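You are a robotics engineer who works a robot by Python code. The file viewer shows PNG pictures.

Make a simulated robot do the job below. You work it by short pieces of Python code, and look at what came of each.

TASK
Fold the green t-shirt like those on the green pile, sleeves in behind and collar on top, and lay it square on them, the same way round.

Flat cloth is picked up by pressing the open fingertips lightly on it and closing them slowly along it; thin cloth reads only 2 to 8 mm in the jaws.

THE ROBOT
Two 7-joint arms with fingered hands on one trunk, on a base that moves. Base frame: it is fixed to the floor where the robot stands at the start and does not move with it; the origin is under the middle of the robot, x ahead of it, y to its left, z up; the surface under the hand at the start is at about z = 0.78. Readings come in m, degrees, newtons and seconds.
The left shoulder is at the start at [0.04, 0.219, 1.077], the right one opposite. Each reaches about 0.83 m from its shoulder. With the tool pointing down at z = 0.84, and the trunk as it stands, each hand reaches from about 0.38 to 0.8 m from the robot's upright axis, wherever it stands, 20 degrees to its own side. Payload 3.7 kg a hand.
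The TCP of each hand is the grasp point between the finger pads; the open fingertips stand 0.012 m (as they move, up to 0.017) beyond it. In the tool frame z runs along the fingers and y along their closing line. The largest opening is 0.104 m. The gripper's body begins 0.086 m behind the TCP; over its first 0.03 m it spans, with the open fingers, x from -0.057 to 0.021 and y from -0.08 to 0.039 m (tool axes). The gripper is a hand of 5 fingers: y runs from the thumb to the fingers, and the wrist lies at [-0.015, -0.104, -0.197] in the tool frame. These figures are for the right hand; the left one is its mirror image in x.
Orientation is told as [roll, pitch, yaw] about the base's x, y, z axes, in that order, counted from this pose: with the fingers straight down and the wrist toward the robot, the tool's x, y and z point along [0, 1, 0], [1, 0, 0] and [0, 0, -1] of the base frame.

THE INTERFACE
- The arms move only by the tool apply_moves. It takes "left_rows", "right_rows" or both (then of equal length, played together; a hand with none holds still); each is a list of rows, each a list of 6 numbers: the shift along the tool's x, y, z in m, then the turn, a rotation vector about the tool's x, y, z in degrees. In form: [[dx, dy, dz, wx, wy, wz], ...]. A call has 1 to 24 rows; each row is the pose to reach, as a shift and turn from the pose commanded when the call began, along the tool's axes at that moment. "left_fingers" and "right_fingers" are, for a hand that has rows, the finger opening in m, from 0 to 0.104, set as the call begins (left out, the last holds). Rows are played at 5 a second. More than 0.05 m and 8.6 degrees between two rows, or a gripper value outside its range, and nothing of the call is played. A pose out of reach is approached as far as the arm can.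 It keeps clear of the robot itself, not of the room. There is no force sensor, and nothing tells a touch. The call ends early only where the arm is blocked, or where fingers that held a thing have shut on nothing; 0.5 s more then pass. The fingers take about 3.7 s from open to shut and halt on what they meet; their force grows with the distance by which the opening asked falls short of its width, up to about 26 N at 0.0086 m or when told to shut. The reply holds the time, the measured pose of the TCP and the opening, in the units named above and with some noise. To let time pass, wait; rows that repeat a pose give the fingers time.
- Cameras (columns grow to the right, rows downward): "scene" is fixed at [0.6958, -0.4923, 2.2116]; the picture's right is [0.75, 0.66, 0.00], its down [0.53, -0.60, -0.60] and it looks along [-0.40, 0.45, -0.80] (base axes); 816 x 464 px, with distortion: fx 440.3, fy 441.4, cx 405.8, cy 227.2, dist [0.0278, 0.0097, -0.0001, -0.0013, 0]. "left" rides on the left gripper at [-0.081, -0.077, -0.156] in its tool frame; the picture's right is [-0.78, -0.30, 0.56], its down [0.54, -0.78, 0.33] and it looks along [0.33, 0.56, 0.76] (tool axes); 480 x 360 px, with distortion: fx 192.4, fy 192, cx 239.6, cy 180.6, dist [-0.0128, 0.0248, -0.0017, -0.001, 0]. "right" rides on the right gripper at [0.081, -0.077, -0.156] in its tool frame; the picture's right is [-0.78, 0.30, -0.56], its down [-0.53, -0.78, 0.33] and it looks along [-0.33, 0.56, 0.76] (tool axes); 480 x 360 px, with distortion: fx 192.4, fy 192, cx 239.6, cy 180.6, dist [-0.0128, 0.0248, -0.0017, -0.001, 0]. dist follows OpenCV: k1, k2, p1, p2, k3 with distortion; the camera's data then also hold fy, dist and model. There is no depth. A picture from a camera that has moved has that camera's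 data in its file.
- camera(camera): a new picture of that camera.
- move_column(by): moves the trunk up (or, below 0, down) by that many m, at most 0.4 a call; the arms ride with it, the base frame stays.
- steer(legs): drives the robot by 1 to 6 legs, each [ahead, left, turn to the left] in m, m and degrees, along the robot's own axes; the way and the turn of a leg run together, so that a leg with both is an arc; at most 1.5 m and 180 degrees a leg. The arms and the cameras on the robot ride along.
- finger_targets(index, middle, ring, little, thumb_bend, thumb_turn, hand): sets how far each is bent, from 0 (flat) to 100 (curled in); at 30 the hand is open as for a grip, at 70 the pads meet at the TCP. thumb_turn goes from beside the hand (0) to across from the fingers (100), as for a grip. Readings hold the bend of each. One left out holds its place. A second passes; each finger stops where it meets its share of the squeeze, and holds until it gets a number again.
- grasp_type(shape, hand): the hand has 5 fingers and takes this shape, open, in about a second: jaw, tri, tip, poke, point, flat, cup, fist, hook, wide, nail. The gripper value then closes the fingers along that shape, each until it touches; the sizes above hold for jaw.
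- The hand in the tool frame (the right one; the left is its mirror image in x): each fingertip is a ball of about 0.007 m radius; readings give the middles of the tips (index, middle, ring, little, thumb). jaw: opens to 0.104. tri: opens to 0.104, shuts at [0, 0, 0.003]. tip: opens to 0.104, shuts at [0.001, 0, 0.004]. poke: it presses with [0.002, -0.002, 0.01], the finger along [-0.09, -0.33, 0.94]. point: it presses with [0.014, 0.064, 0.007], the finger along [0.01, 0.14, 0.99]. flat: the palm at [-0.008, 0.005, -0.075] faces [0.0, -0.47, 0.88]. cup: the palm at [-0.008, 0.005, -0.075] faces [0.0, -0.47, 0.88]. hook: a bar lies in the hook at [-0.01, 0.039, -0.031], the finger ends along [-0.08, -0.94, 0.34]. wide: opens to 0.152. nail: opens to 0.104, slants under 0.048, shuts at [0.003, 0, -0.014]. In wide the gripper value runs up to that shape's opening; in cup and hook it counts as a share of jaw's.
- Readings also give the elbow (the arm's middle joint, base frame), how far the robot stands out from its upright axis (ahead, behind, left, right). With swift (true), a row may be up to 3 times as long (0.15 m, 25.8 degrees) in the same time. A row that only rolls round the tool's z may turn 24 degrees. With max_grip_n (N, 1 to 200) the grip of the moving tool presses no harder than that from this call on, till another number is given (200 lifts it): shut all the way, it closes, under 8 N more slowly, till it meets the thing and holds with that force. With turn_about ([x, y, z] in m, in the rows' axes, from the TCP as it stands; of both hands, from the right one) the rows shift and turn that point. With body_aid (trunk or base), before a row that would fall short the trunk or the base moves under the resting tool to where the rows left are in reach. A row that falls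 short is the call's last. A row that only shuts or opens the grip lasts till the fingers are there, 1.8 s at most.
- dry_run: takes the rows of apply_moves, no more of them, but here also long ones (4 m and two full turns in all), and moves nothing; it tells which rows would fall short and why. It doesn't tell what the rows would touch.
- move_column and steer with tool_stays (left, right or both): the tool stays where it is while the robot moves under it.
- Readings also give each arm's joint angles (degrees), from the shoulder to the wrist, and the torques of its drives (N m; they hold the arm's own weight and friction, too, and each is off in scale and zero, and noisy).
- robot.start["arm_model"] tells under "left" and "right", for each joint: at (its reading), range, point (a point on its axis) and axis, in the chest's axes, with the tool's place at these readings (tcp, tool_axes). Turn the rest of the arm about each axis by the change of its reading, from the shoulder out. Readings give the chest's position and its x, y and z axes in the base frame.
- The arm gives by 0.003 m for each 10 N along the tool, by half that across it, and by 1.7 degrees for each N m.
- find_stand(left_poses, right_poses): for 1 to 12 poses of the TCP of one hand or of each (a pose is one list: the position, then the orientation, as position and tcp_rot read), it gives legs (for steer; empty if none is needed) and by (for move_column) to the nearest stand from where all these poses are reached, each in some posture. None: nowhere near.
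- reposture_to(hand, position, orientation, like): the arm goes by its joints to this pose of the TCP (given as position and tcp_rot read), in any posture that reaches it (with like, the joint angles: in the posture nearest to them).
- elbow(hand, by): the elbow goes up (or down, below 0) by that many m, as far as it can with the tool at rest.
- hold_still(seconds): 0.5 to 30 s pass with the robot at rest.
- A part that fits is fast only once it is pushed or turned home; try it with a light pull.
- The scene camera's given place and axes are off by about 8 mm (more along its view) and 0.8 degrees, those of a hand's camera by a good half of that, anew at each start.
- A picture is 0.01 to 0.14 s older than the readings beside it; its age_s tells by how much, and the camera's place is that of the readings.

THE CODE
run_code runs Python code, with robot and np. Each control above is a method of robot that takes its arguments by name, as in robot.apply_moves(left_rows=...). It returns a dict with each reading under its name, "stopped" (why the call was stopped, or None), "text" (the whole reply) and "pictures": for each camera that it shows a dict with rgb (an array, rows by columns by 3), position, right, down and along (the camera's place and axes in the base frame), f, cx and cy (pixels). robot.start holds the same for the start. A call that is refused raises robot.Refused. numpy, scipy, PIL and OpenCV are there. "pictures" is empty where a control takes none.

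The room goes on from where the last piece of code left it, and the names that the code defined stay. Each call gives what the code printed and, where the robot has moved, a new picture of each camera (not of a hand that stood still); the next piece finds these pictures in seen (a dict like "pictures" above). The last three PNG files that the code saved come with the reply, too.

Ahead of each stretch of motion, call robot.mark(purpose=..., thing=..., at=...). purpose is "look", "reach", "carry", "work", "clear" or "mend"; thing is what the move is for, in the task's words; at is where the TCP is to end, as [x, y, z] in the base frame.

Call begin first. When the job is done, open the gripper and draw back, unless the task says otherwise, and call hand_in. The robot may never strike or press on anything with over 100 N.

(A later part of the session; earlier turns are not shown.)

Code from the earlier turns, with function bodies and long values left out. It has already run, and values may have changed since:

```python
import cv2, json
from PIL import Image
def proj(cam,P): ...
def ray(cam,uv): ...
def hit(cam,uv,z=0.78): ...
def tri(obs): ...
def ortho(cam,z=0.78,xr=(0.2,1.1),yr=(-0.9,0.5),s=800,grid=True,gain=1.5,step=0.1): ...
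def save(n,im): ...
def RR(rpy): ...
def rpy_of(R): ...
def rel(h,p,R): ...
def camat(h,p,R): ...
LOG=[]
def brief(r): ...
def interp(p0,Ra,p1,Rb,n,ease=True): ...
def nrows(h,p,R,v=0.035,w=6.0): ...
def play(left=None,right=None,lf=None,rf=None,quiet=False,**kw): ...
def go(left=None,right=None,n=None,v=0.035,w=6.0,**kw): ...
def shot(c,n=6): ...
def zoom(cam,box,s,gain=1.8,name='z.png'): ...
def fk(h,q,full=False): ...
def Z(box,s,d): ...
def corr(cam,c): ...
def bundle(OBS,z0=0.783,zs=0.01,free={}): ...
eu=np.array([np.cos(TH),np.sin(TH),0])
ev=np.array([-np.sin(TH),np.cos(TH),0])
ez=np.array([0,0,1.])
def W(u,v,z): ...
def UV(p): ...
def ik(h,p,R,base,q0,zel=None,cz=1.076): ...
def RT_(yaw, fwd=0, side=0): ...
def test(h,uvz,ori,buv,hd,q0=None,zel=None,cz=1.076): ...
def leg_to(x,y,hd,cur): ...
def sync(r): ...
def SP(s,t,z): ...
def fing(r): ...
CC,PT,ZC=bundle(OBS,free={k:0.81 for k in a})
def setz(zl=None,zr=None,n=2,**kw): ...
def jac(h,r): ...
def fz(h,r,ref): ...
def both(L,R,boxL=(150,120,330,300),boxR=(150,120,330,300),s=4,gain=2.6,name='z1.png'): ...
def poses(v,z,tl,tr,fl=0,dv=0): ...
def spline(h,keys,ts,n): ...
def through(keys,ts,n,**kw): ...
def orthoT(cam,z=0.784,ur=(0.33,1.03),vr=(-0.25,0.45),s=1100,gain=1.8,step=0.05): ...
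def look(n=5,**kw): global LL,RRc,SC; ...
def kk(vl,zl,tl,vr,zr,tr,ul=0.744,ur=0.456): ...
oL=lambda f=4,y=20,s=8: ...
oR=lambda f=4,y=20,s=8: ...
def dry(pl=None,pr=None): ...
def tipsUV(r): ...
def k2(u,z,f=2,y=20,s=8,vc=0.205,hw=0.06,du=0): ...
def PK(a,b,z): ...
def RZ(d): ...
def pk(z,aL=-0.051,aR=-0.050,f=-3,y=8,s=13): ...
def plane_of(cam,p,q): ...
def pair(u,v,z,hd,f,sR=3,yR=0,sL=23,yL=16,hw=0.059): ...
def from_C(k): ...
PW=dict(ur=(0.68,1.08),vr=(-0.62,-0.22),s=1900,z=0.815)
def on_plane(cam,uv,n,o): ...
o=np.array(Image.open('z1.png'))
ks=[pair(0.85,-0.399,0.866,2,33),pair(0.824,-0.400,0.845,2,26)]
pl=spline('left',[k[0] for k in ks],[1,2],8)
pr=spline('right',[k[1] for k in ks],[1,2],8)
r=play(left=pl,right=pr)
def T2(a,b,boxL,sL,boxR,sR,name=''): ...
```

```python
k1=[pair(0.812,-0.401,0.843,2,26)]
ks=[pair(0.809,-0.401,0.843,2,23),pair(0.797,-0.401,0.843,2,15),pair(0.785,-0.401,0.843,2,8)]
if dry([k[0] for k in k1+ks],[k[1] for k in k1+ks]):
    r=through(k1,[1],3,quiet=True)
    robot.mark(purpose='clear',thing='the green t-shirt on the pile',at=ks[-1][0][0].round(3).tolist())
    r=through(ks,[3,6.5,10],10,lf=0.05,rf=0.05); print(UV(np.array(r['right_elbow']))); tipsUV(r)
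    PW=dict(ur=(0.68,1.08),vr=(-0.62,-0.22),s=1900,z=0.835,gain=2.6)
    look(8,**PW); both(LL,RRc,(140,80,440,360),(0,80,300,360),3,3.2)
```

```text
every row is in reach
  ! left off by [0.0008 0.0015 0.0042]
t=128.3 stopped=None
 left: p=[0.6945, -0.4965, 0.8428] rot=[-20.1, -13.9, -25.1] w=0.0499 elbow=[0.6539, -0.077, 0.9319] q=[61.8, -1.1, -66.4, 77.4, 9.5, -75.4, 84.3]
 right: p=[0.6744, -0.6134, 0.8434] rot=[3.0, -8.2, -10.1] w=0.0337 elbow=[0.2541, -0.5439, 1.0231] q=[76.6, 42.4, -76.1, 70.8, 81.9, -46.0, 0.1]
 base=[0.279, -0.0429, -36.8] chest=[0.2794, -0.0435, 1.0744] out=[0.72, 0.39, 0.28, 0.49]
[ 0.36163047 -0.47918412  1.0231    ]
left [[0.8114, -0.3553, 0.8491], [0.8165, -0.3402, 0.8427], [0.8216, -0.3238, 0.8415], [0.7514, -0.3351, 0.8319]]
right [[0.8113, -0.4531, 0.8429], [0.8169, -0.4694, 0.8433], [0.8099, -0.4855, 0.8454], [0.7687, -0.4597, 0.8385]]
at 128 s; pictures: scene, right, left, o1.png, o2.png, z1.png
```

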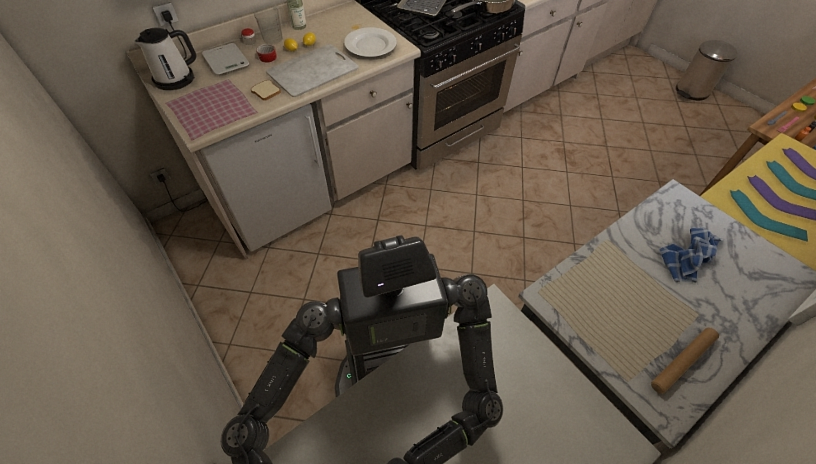

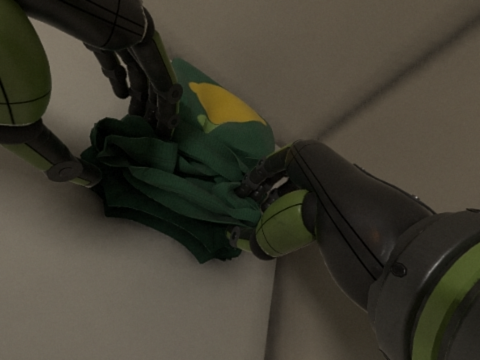

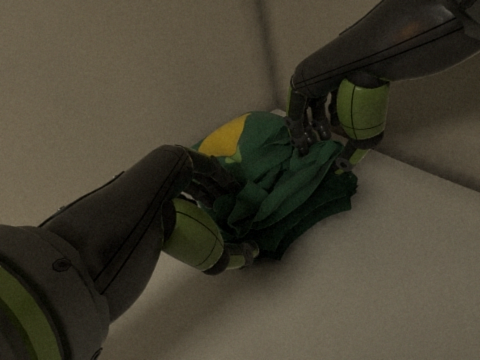

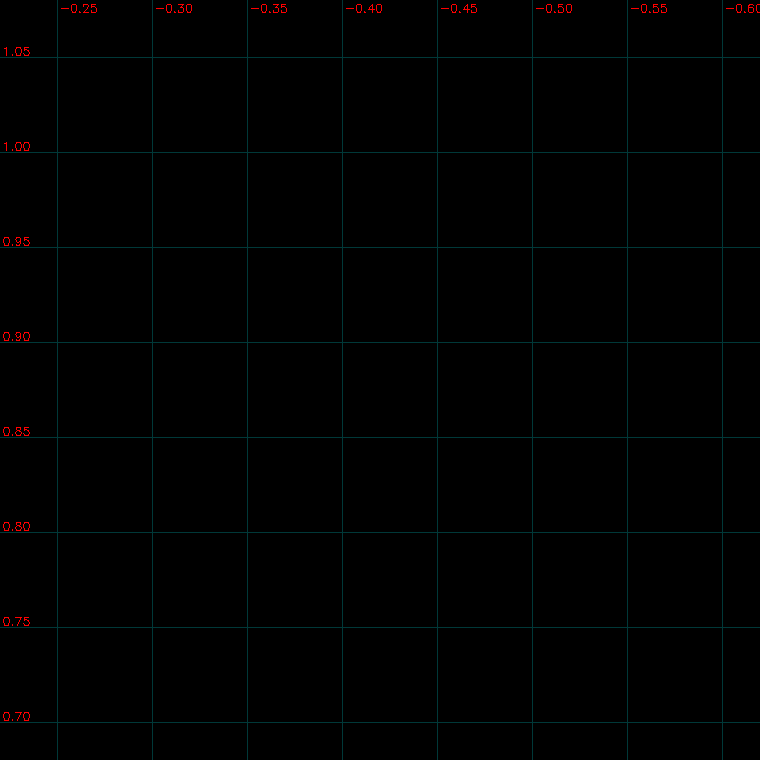

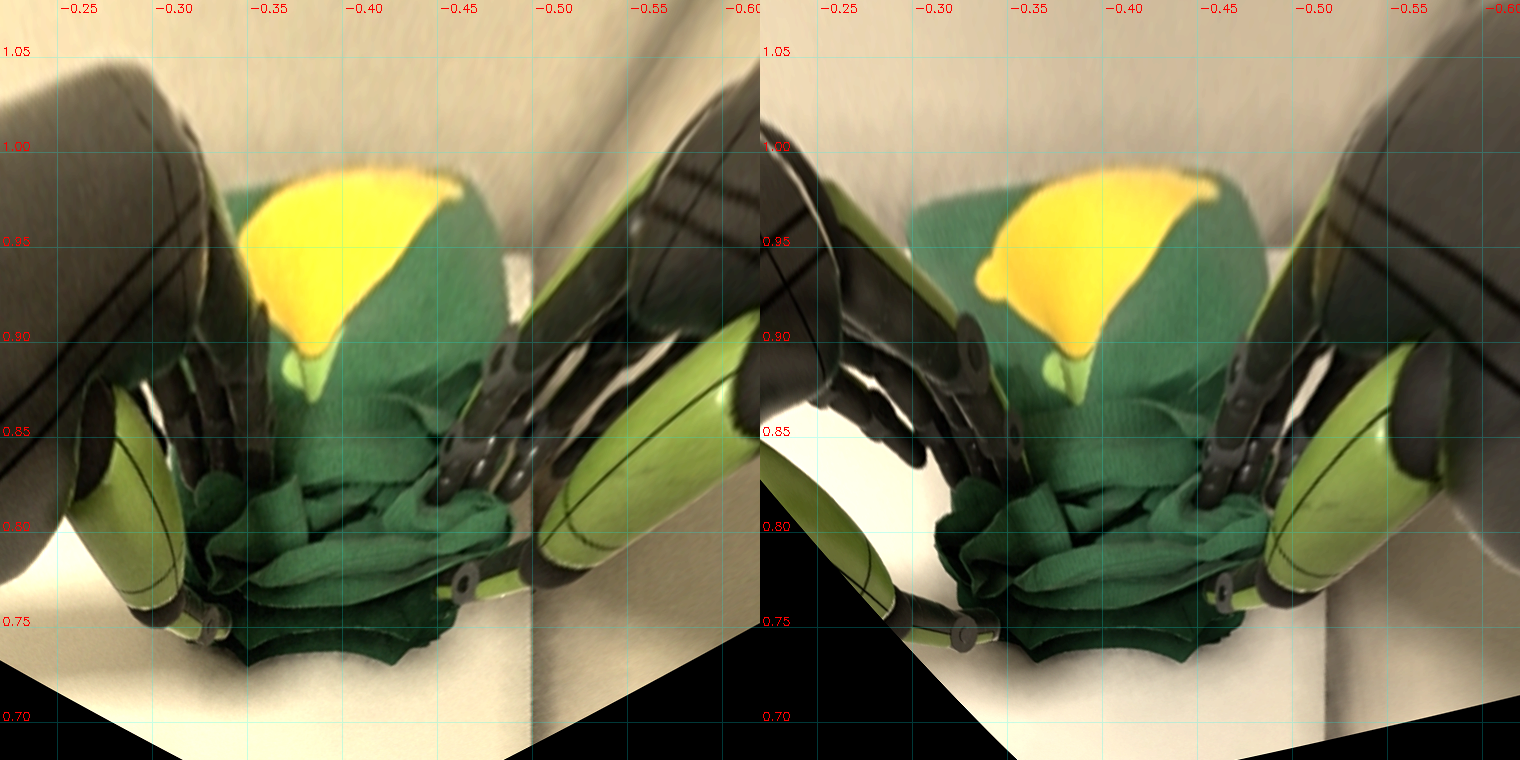

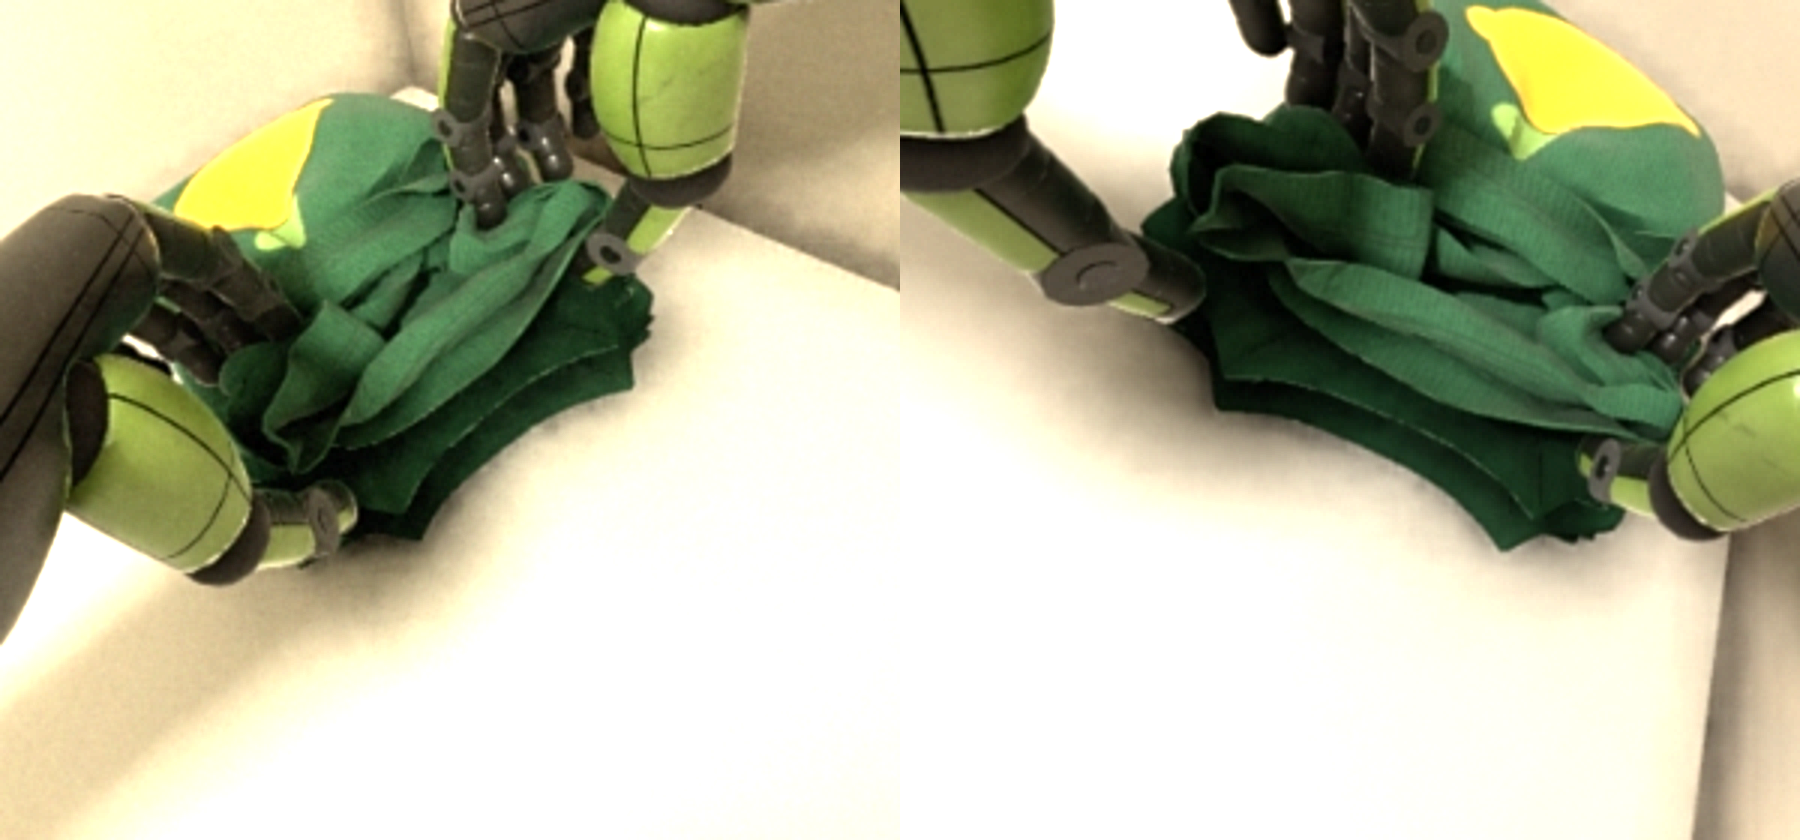

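```python
ks=[pair(0.787,-0.401,0.87,2,8),pair(0.815,-0.398,0.915,2,4)]
if dry([k[0] for k in ks],[k[1] for k in ks]):
    r=through(ks,[1,2.3],7); print(UV(np.array(r['right_elbow']))); tipsUV(r)
    PW=dict(ur=(0.70,1.03),vr=(-0.56,-0.24),s=2500,z=0.838,gain=3.0)
    look(12,**PW); both(LL,RRc,(160,100,400,340),(40,80,280,320),4,3.4)
```

```text
every row is in reach
t=130.2 stopped=None
 left: p=[0.7243, -0.4997, 0.9154] rot=[-21.0, -10.2, -25.0] w=0.0506 elbow=[0.6681, -0.088, 0.977] q=[70.0, -1.4, -59.4, 73.4, 20.0, -78.4, 76.8]
 right: p=[0.7037, -0.6169, 0.9158] rot=[2.9, -3.8, -10.0] w=0.0484 elbow=[0.3049, -0.532, 1.066] q=[87.0, 33.6, -76.5, 57.9, 86.7, -58.0, -3.6]
 base=[0.279, -0.0429, -36.8] chest=[0.2802, -0.0434, 1.075] out=[0.76, 0.39, 0.28, 0.45]
[ 0.40884622 -0.45698225  1.066     ]
left [[0.8416, -0.3523, 0.9197], [0.8462, -0.3372, 0.9131], [0.8513, -0.3208, 0.9115], [0.7806, -0.332, 0.9065]]
right [[0.8479, -0.4496, 0.9141], [0.849, -0.4676, 0.9134], [0.8505, -0.4829, 0.9164], [0.784, -0.4582, 0.9108]]
at 130 s; pictures: scene, right, left, o1.png, o2.png, z1.png
```

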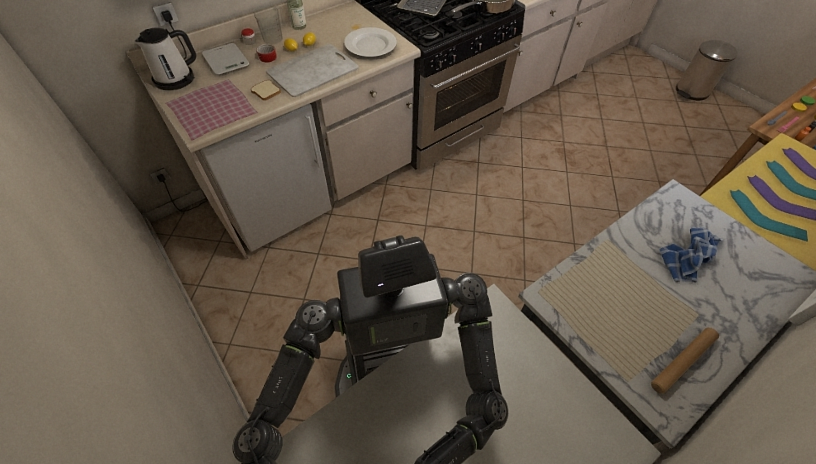

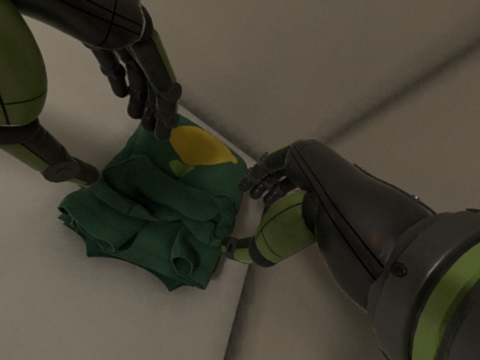

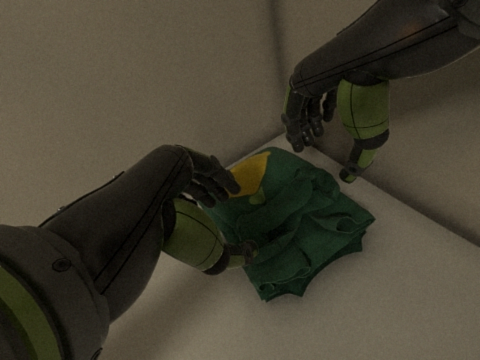

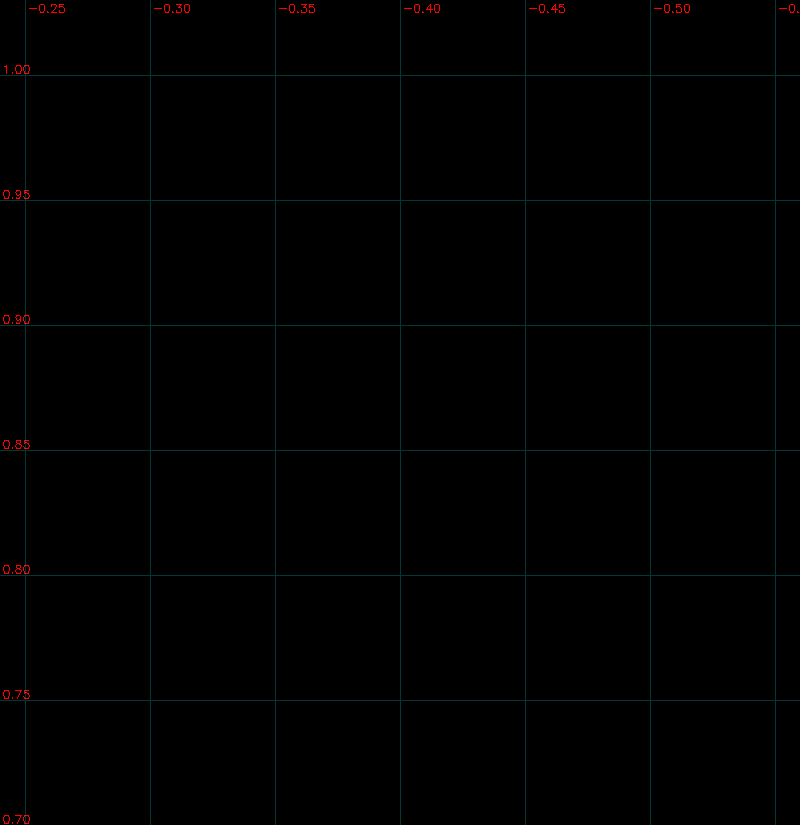

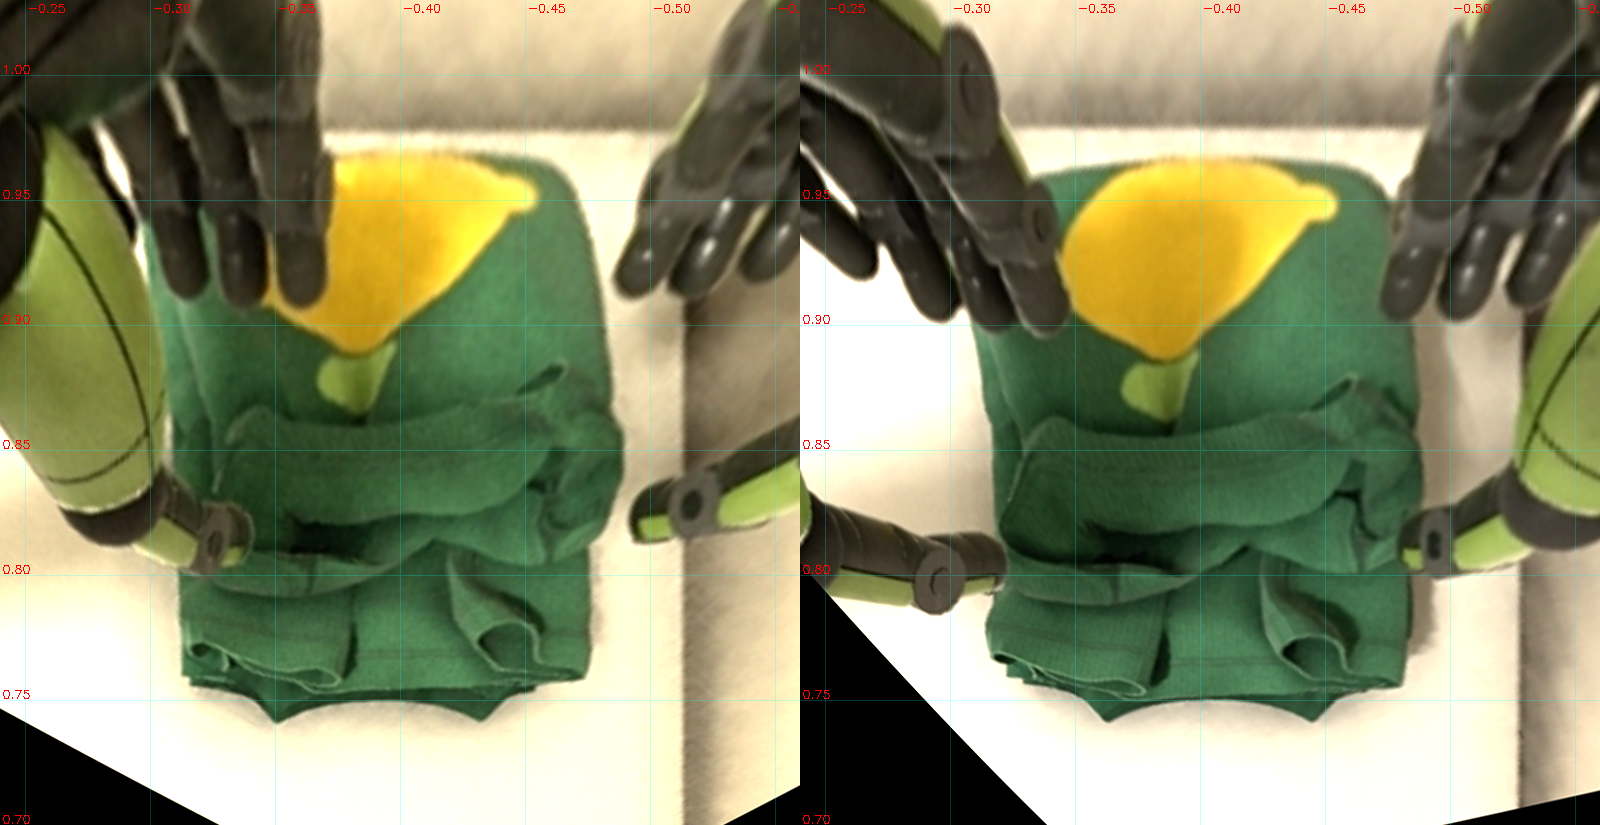

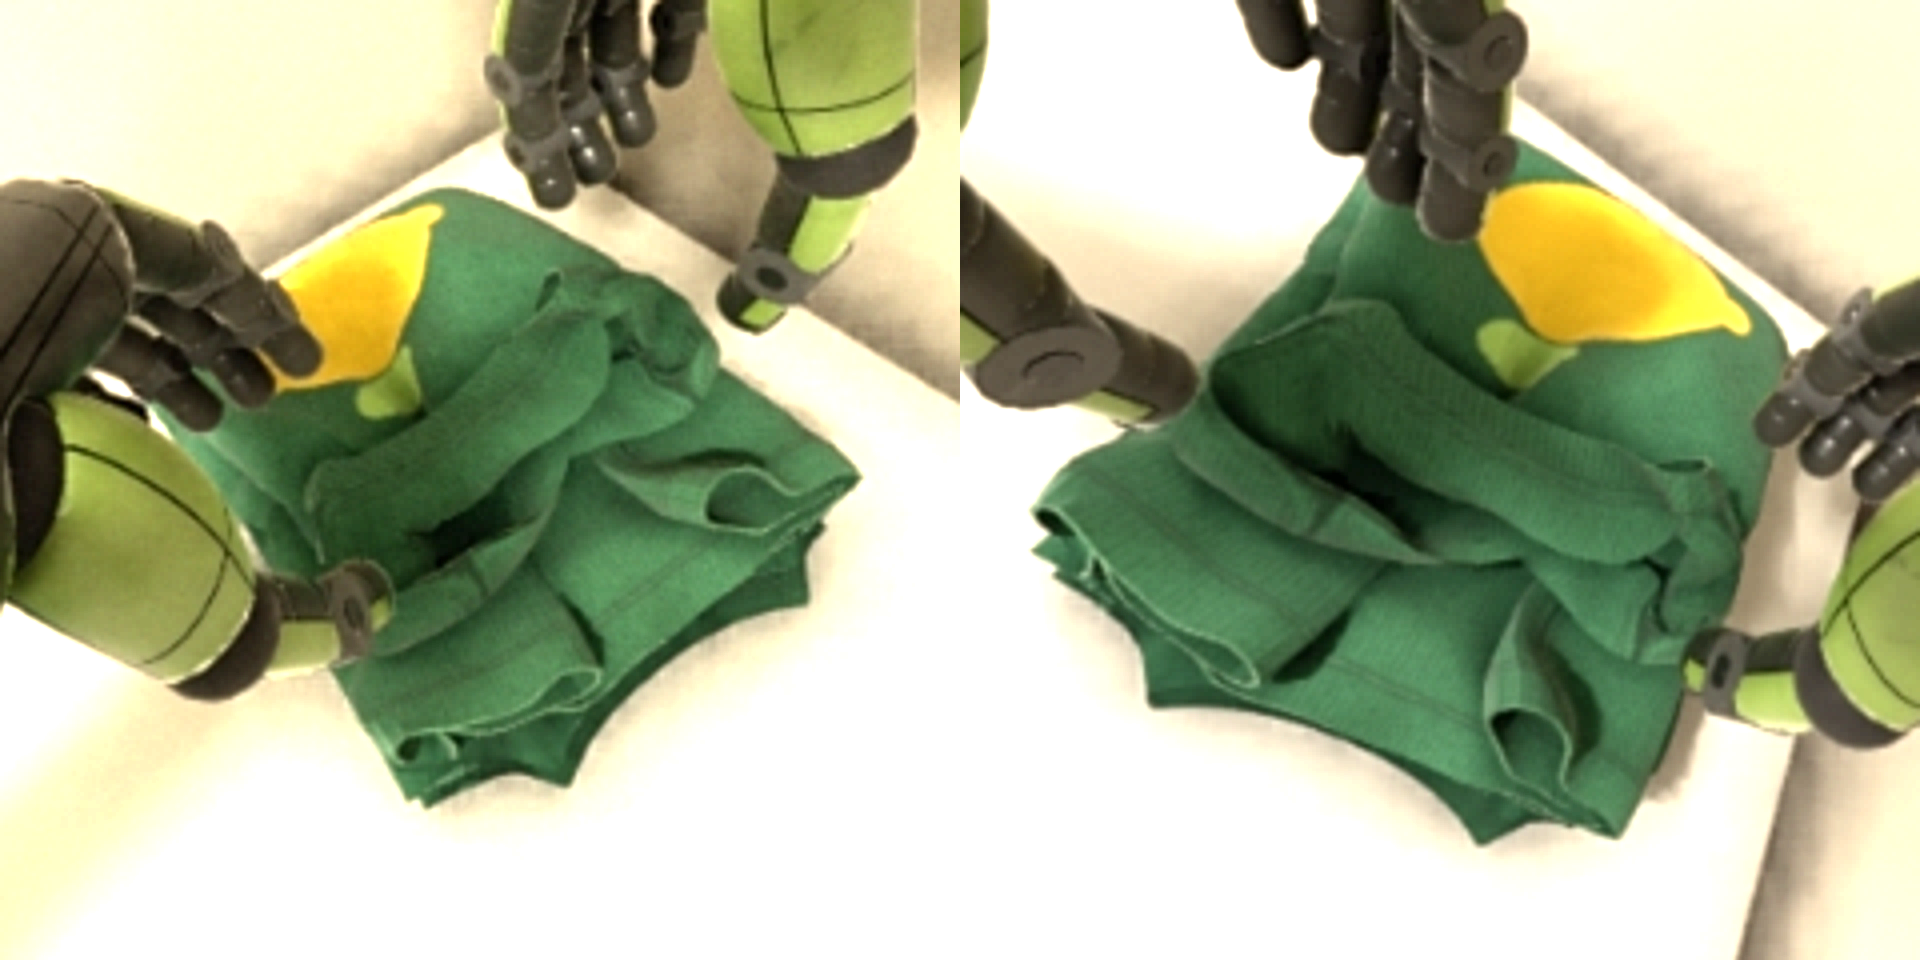

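```python
from scipy.ndimage import gaussian_filter as gf
def samp(cam,P):
    uv=np.nan_to_num(proj(cam,P),nan=-10).astype(np.float32)
    g=np.log(cam['rgb'].astype(np.float32)[...,1]+cam['rgb'].astype(np.float32)[...,0]*0.5+8)
    return cv2.remap(g,uv[...,0],uv[...,1],cv2.INTER_CUBIC)
def sweep(c1,c2,ur=(0.72,1.0),vr=(-0.52,-0.28),s=1000,zs=np.arange(0.775,0.89,0.002),sg=5):
    us=ur[1]-np.arange(int((ur[1]-ur[0])*s))/s; vs=vr[1]-np.arange(int((vr[1]-vr[0])*s))/s
    U,V=np.meshgrid(us,vs,indexing='ij'); S=[]
    for z in zs:
        P=U[...,None]*eu+V[...,None]*ev+z*ez; a=samp(c1,P);b=samp(c2,P)
        a=gf(a,0.8)-gf(a,4);b=gf(b,0.8)-gf(b,4)
        S.append(gf(a*b,sg)/np.sqrt(gf(a*a,sg)*gf(b*b,sg)+1e-8))
    S=np.array(S); return zs[S.argmax(0)],S.max(0),us,vs
bL,bR=(160,100),(40,80)
def px(box,s,p): return Z(box,s,dict(a=p))['a']
tipsL=[px(bL,4,(570,787)),px(bL,4,(808,604))]; tipsR=[px(bR,4,(1150-960,707)),px(bR,4,(1479-960,847))]
def shifted(cam,uvs,Ps):
    d=np.mean([P-hit(cam,uv,P[2]) for uv,P in zip(uvs,Ps)],0); o=dict(cam); o['position']=cam['position']+d; print('shift',UV(d).round(4),[UV(hit(o,uv,P[2])-P).round(4) for uv,P in zip(uvs,Ps)]); return o
cL_=shifted(LL,tipsL,[PT['pbL'],PT['pbR']]); cR_=shifted(RRc,tipsR,[PT['pbL'],PT['pbR']])
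def hmap(c1,c2,name='h.png'):
    H,Cf,us,vs=sweep(c1,c2)
    im=cv2.applyColorMap(np.clip((H-0.80)/0.08*255,0,255).astype(np.uint8),cv2.COLORMAP_JET)[...,::-1].copy(); im[Cf<0.7]=0
    im=cv2.resize(im,None,fx=3,fy=3,interpolation=cv2.INTER_NEAREST)
    save(name,np.hstack([im,orthoT(c2,0.845,(0.72,1.0),(-0.52,-0.28),3000,3.0,0.02)[:im.shape[0],:im.shape[1]]]))
    print('      '+' '.join(f'{v:6.2f}' for v in vs[20:230:15]))
    for i in range(20,265,15): print(f'{us[i]:.3f} '+' '.join(f'{H[i,j]:6.3f}' if Cf[i,j]>0.7 else '     -' for j in range(20,230,15)))
hmap(cL_,cR_)
```

```text
shift [-0.0016 -0.0037  0.    ] [array([-0.0003, -0.0005,  0.    ]), array([0.0003, 0.0005, 0.    ])]
shift [0.0021 0.0003 0.    ] [array([0.0003, 0.0002, 0.    ]), array([-0.0003, -0.0002,  0.    ])]
       -0.30  -0.32  -0.33  -0.35  -0.36  -0.38  -0.39  -0.41  -0.42  -0.44  -0.45  -0.47  -0.48  -0.49
0.980      -      -  0.863      -      -      -      -      -      -  0.827  0.827  0.825      -      -
0.965      -      -      -      -      -      -      -      -      -  0.837  0.837  0.835  0.831      -
0.950      -      -      -      -      -      -      -      -      -  0.843  0.845      -      -      -
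0.935  0.855      -      -      -      -      -      -      -      -  0.853  0.853      -      -      -
0.920      -      -      -      -      -      -      -  0.851  0.861  0.861  0.855      -      -      -
0.905      -      -      -      -  0.835  0.833      -  0.861  0.869  0.867      -      -      -      -
0.890      -      -      -      -  0.839  0.839  0.859  0.867  0.869  0.873      -      -  0.841      -
0.875      -      -      -      -  0.847  0.843  0.845  0.871  0.871      -      -      -      -      -
0.860      -      -      -  0.857  0.845  0.845  0.841  0.839  0.839  0.865  0.869      -      -      -
0.845      -      -      -      -  0.851  0.849  0.845  0.853  0.851  0.871  0.869      -  0.857      -
0.830      -      -      -      -  0.843  0.833  0.827  0.839  0.841  0.837  0.843  0.833  0.857      -
0.815      -      -      -      -  0.843  0.839  0.839  0.845      -  0.833  0.831  0.837      -      -
0.800      -      -      -      -  0.847  0.841  0.843  0.851  0.835  0.837  0.829  0.827      -  0.805
0.785      -  0.841  0.839  0.837  0.835  0.835  0.835  0.833  0.837  0.841  0.835  0.833      -      -
0.770      -      -      -      -  0.841  0.841  0.837  0.839      -  0.847  0.847      -  0.827  0.825
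0.755      -  0.783  0.785  0.789  0.789  0.787  0.791  0.793  0.791  0.789  0.789  0.781  0.829  0.825
0.740      -      -      -  0.791  0.789  0.791  0.795  0.799  0.797  0.791  0.789  0.787      -      -
at 130 s; pictures: h.png
```

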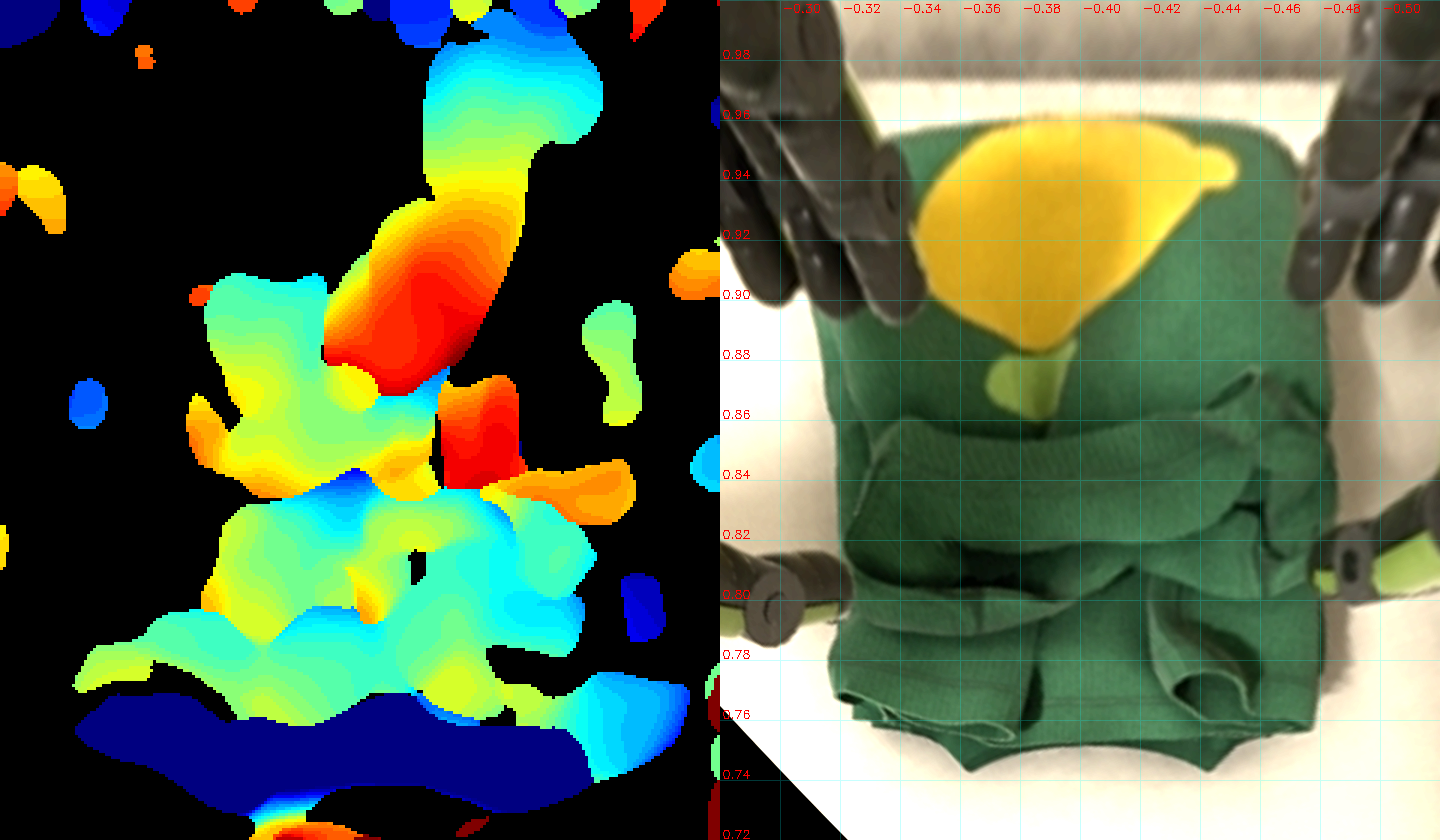

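```python
FT={'left':np.array([0.0109,0.0589,0.0046]),'right':np.array([-0.011,0.0586,0.0046])}
def brush(u,z,f,vL=-0.343,vR=-0.456,zR=None):
    (pl_,RL),(pr_,RR_)=pair(0.8,-0.4,0.9,1,f,sR=4,yR=0,sL=20,yL=21)
    return ((W(u,vL,z)-RL@FT['left'],RL),(W(u+0.004,vR,z if zR is None else zR)-RR_@FT['right'],RR_))
ks=[brush(0.886,0.895,-2),brush(0.888,0.853,-3),brush(0.872,0.850,-4),brush(0.845,0.851,-6)]
rest=[brush(0.815,0.856,-8),brush(0.785,0.858,-10),brush(0.75,0.858,-12),brush(0.74,0.90,-12)]
print([round(float(np.linalg.norm(k[0][0]-k[1][0])),3) for k in ks],[np.linalg.norm(camat('left',*k[0])['position']-camat('right',*k[1])['position']).round(3) for k in ks])
base=LOG[-1]['robot x, y, heading']; q=np.array(LOG[-1]['right_joint angles'])
for k in ks+rest:
    q,e,pts=ik('right',*k[1],base,q); print(round(e,4),q.round(0),UV(pts[3]).round(3),UV(pts[5]).round(3))
if dry([k[0] for k in ks+rest],[k[1] for k in ks+rest]):
    robot.mark(purpose='work',thing='the green t-shirt: brush its collar flat',at=rest[2][0][0].round(3).tolist())
    r=through(ks,[9,14,16,19],19,lf=0.104,rf=0.104); tipsUV(r)
    look(8,**PW); both(LL,RRc,(160,100,400,340),(40,80,280,320),4,3.4)
```

```text
[0.114, 0.114, 0.114, 0.114] [np.float64(0.059), np.float64(0.059), np.float64(0.059), np.float64(0.059)]
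0.0 [ 88.  24. -77.  44.  88. -63.  -7.] [ 0.447 -0.425  1.07 ] [ 0.734 -0.477  1.102]
0.0 [ 84.  23. -78.  41.  88. -60.  -9.] [ 0.453 -0.419  1.052] [ 0.74  -0.477  1.062]
0.0 [ 84.  26. -78.  47.  87. -60.  -6.] [ 0.438 -0.433  1.051] [ 0.728 -0.477  1.062]
0.0 [ 84.  31. -79.  56.  87. -63.  -2.] [ 0.416 -0.451  1.053] [ 0.708 -0.477  1.068]
0.0 [ 85.  37. -80.  64.  86. -65.   2.] [ 0.393 -0.467  1.057] [ 0.686 -0.476  1.078]
0.0 [ 85.  41. -80.  71.  86. -68.   5.] [ 0.371 -0.48   1.06 ] [ 0.664 -0.476  1.084]
0.0 [ 86.  46. -81.  79.  87. -70.   8.] [ 0.345 -0.492  1.062] [ 0.637 -0.476  1.089]
0.0 [ 90.  48. -79.  81.  88. -75.   8.] [ 0.338 -0.495  1.079] [ 0.627 -0.476  1.131]
every row is in reach
t=134.8 stopped=None
 left: p=[0.6998, -0.4883, 0.8576] rot=[-20.8, -1.6, -30.5] w=0.0959 elbow=[0.6653, -0.0771, 0.9519] q=[65.0, 0.0, -59.1, 73.3, 27.0, -75.7, 72.1]
 right: p=[0.6812, -0.6017, 0.8623] rot=[3.9, 5.7, -10.9] w=0.0991 elbow=[0.31, -0.5281, 1.0501] q=[83.7, 32.3, -77.7, 57.6, 84.9, -63.3, -0.8]
 base=[0.279, -0.0429, -36.8] chest=[0.2798, -0.0434, 1.0759] out=[0.74, 0.39, 0.28, 0.44]
left [[0.8377, -0.3566, 0.8582], [0.8443, -0.3424, 0.8515], [0.8506, -0.3272, 0.8503], [0.7306, -0.3143, 0.8551]]
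right [[0.8484, -0.4398, 0.8544], [0.8501, -0.4573, 0.8523], [0.8515, -0.4739, 0.8549], [0.7319, -0.4484, 0.8663]]
at 136 s; pictures: scene, right, left, o1.png, o2.png, z1.png
```

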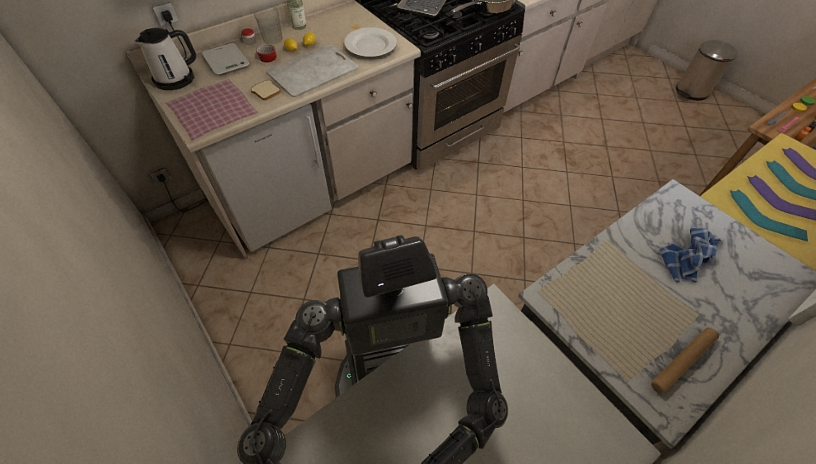

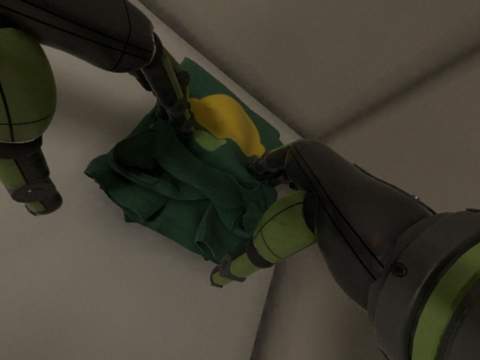

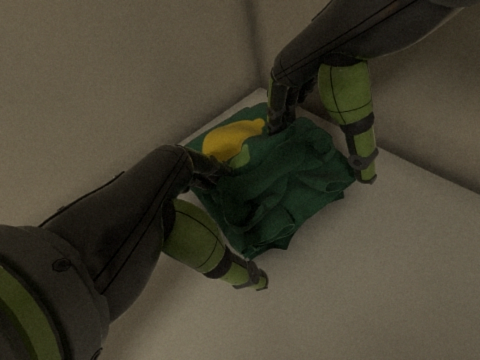

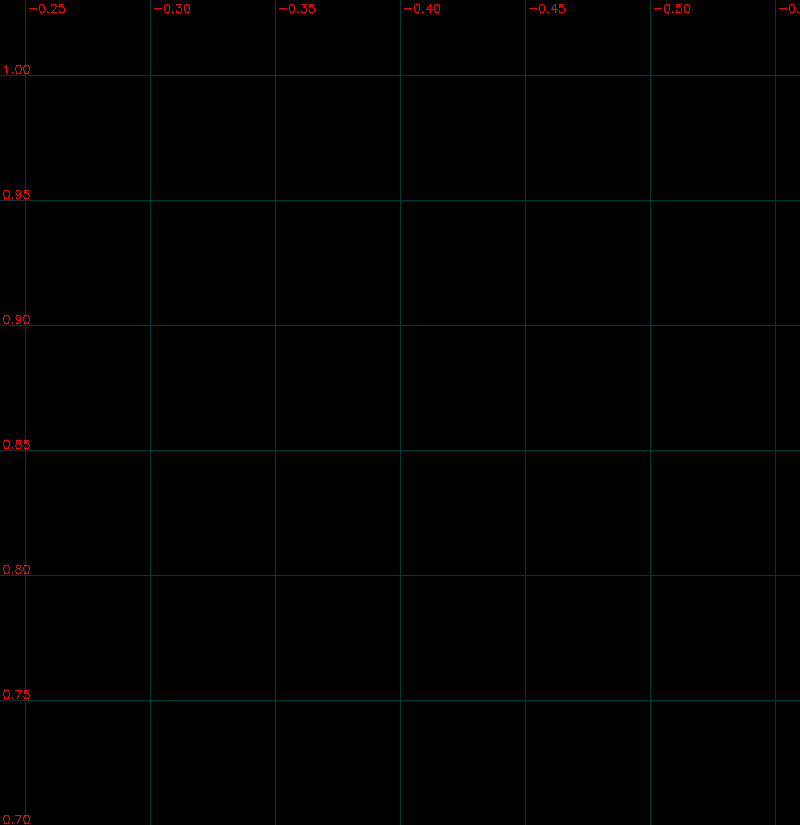

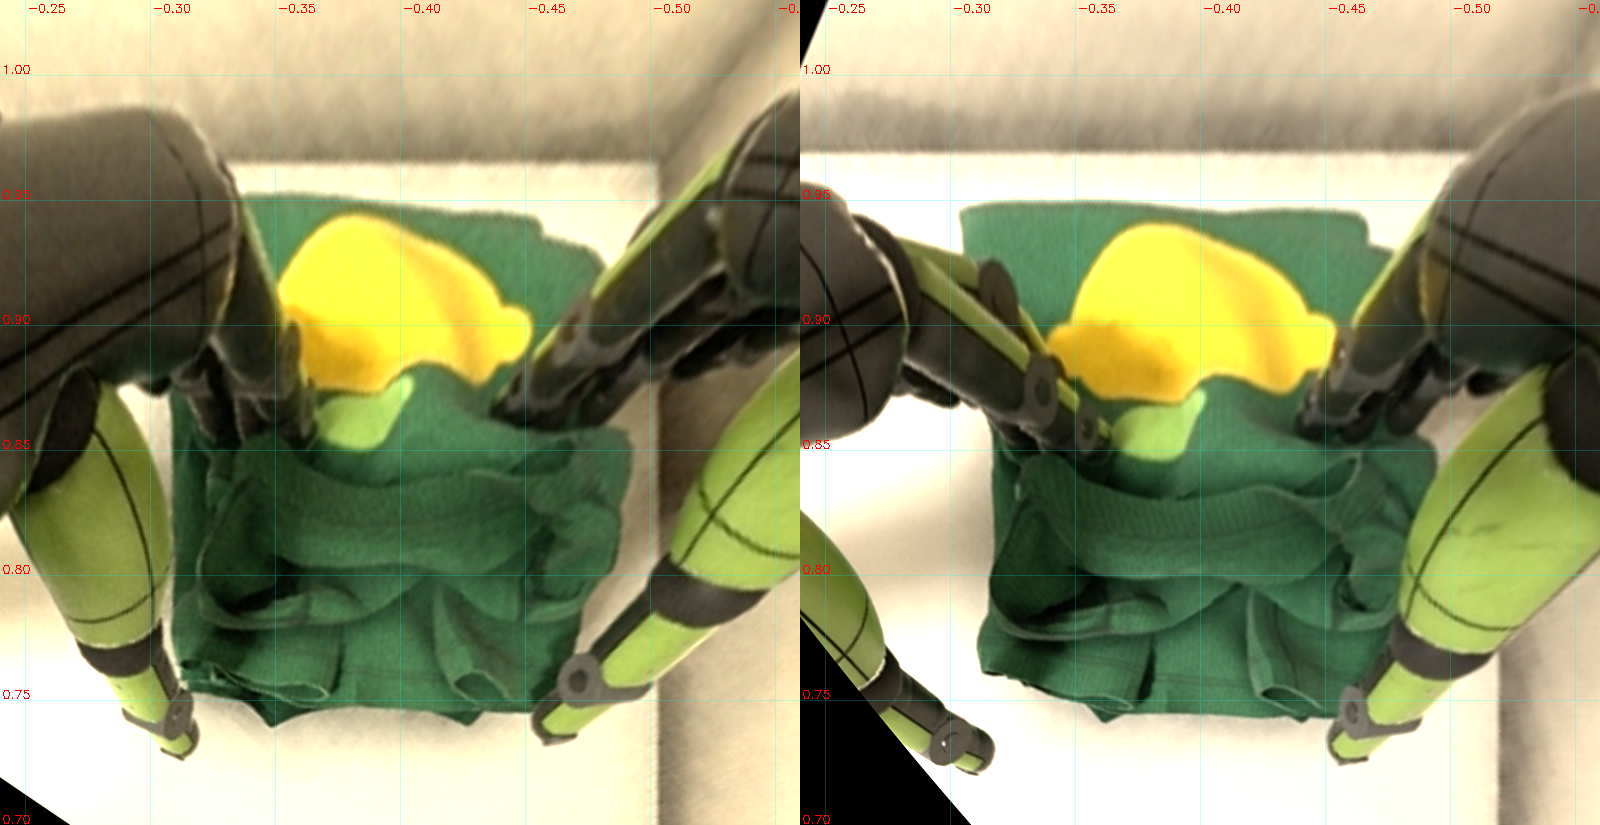

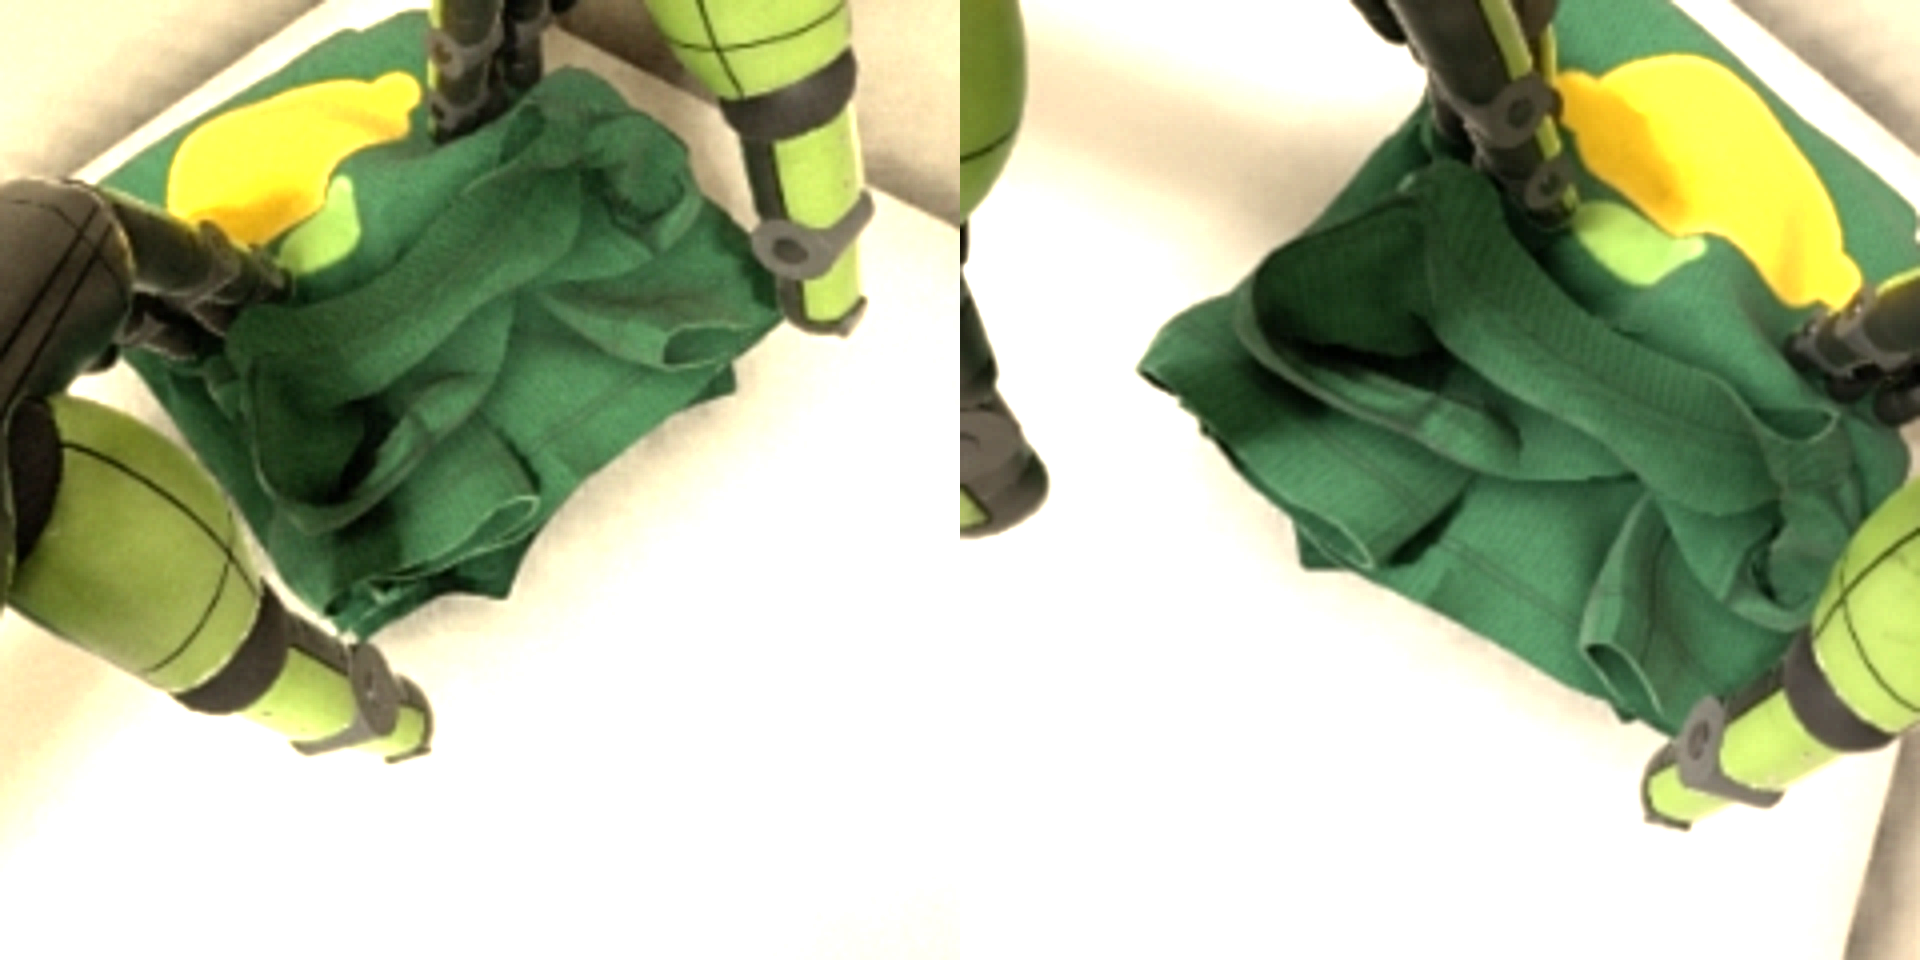

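```python
look(16,**PW)
dL=cL_['position']-corr(dict(cL_),np.zeros(6))['position']
SHL=W(-0.0016,-0.0037,0); SHR=W(0.0021,0.0003,0)
def sh(c,d): o=dict(c); o['position']=c['position']+d; return o
print(UV(hit(sh(LL,SHL),px(bL,4,(505,598)),0.79)),UV(hit(sh(RRc,SHR),px(bR,4,(1303-960,570)),0.79)),UV(PT['pbL']))
hmap(sh(LL,SHL),sh(RRc,SHR))
zoom(LL,(190,100,360,260),7,4,'z1.png'); zoom(RRc,(80,80,280,270),6,4,'z2.png')
```

```text
[ 0.74714025 -0.35771645  0.79      ] [ 0.74678526 -0.35771627  0.79      ] [ 0.74698545 -0.35753338  0.78980512]
       -0.30  -0.32  -0.33  -0.35  -0.36  -0.38  -0.39  -0.41  -0.42  -0.44  -0.45  -0.47  -0.48  -0.49
0.980      -      -      -      -      -      -      -      -  0.815  0.807      -  0.801  0.805      -
0.965      -      -      -  0.829  0.827  0.827  0.827  0.827  0.823      -      -      -      -      -
0.950      -      -      -      -  0.837  0.837  0.833  0.835      -      -      -      -      -      -
0.935      -      -      -      -      -  0.813  0.837  0.839  0.835  0.835      -      -      -      -
0.920      -      -      -      -      -      -  0.843  0.841  0.839  0.841  0.839      -      -      -
0.905      -      -      -      -  0.861  0.853  0.843  0.833  0.843  0.843  0.841      -      -      -
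0.890      -      -      -      -  0.865  0.865  0.855  0.847  0.849  0.843  0.847      -      -      -
0.875      -      -      -      -      -  0.839  0.855  0.855  0.851  0.845      -      -      -      -
0.860      -      -      -      -      -      -      -  0.857  0.851      -      -      -  0.843  0.859
0.845      -      -      -      -      -  0.851  0.859  0.863  0.855  0.857  0.889      -  0.847  0.869
0.830      -  0.821      -      -      -  0.855  0.847  0.845  0.863  0.863      -      -      -      -
0.815      -  0.827      -      -  0.863  0.855      -  0.851      -  0.869  0.815      -      -      -
0.800      -  0.829      -  0.809  0.847  0.845  0.841  0.845  0.841  0.833  0.833      -      -      -
0.785      -      -      -  0.841  0.843  0.843  0.839  0.835  0.835  0.833  0.833  0.839      -      -
0.770      -      -  0.845  0.843  0.841  0.839  0.837  0.833  0.835  0.841  0.835      -  0.813      -
0.755      -      -  0.801      -  0.793  0.843  0.837  0.827  0.843      -      -      -      -      -
0.740      -      -      -  0.793  0.791  0.809  0.833  0.827  0.821      -  0.791      -      -      -
at 142 s; pictures: h.png, z1.png, z2.png
```

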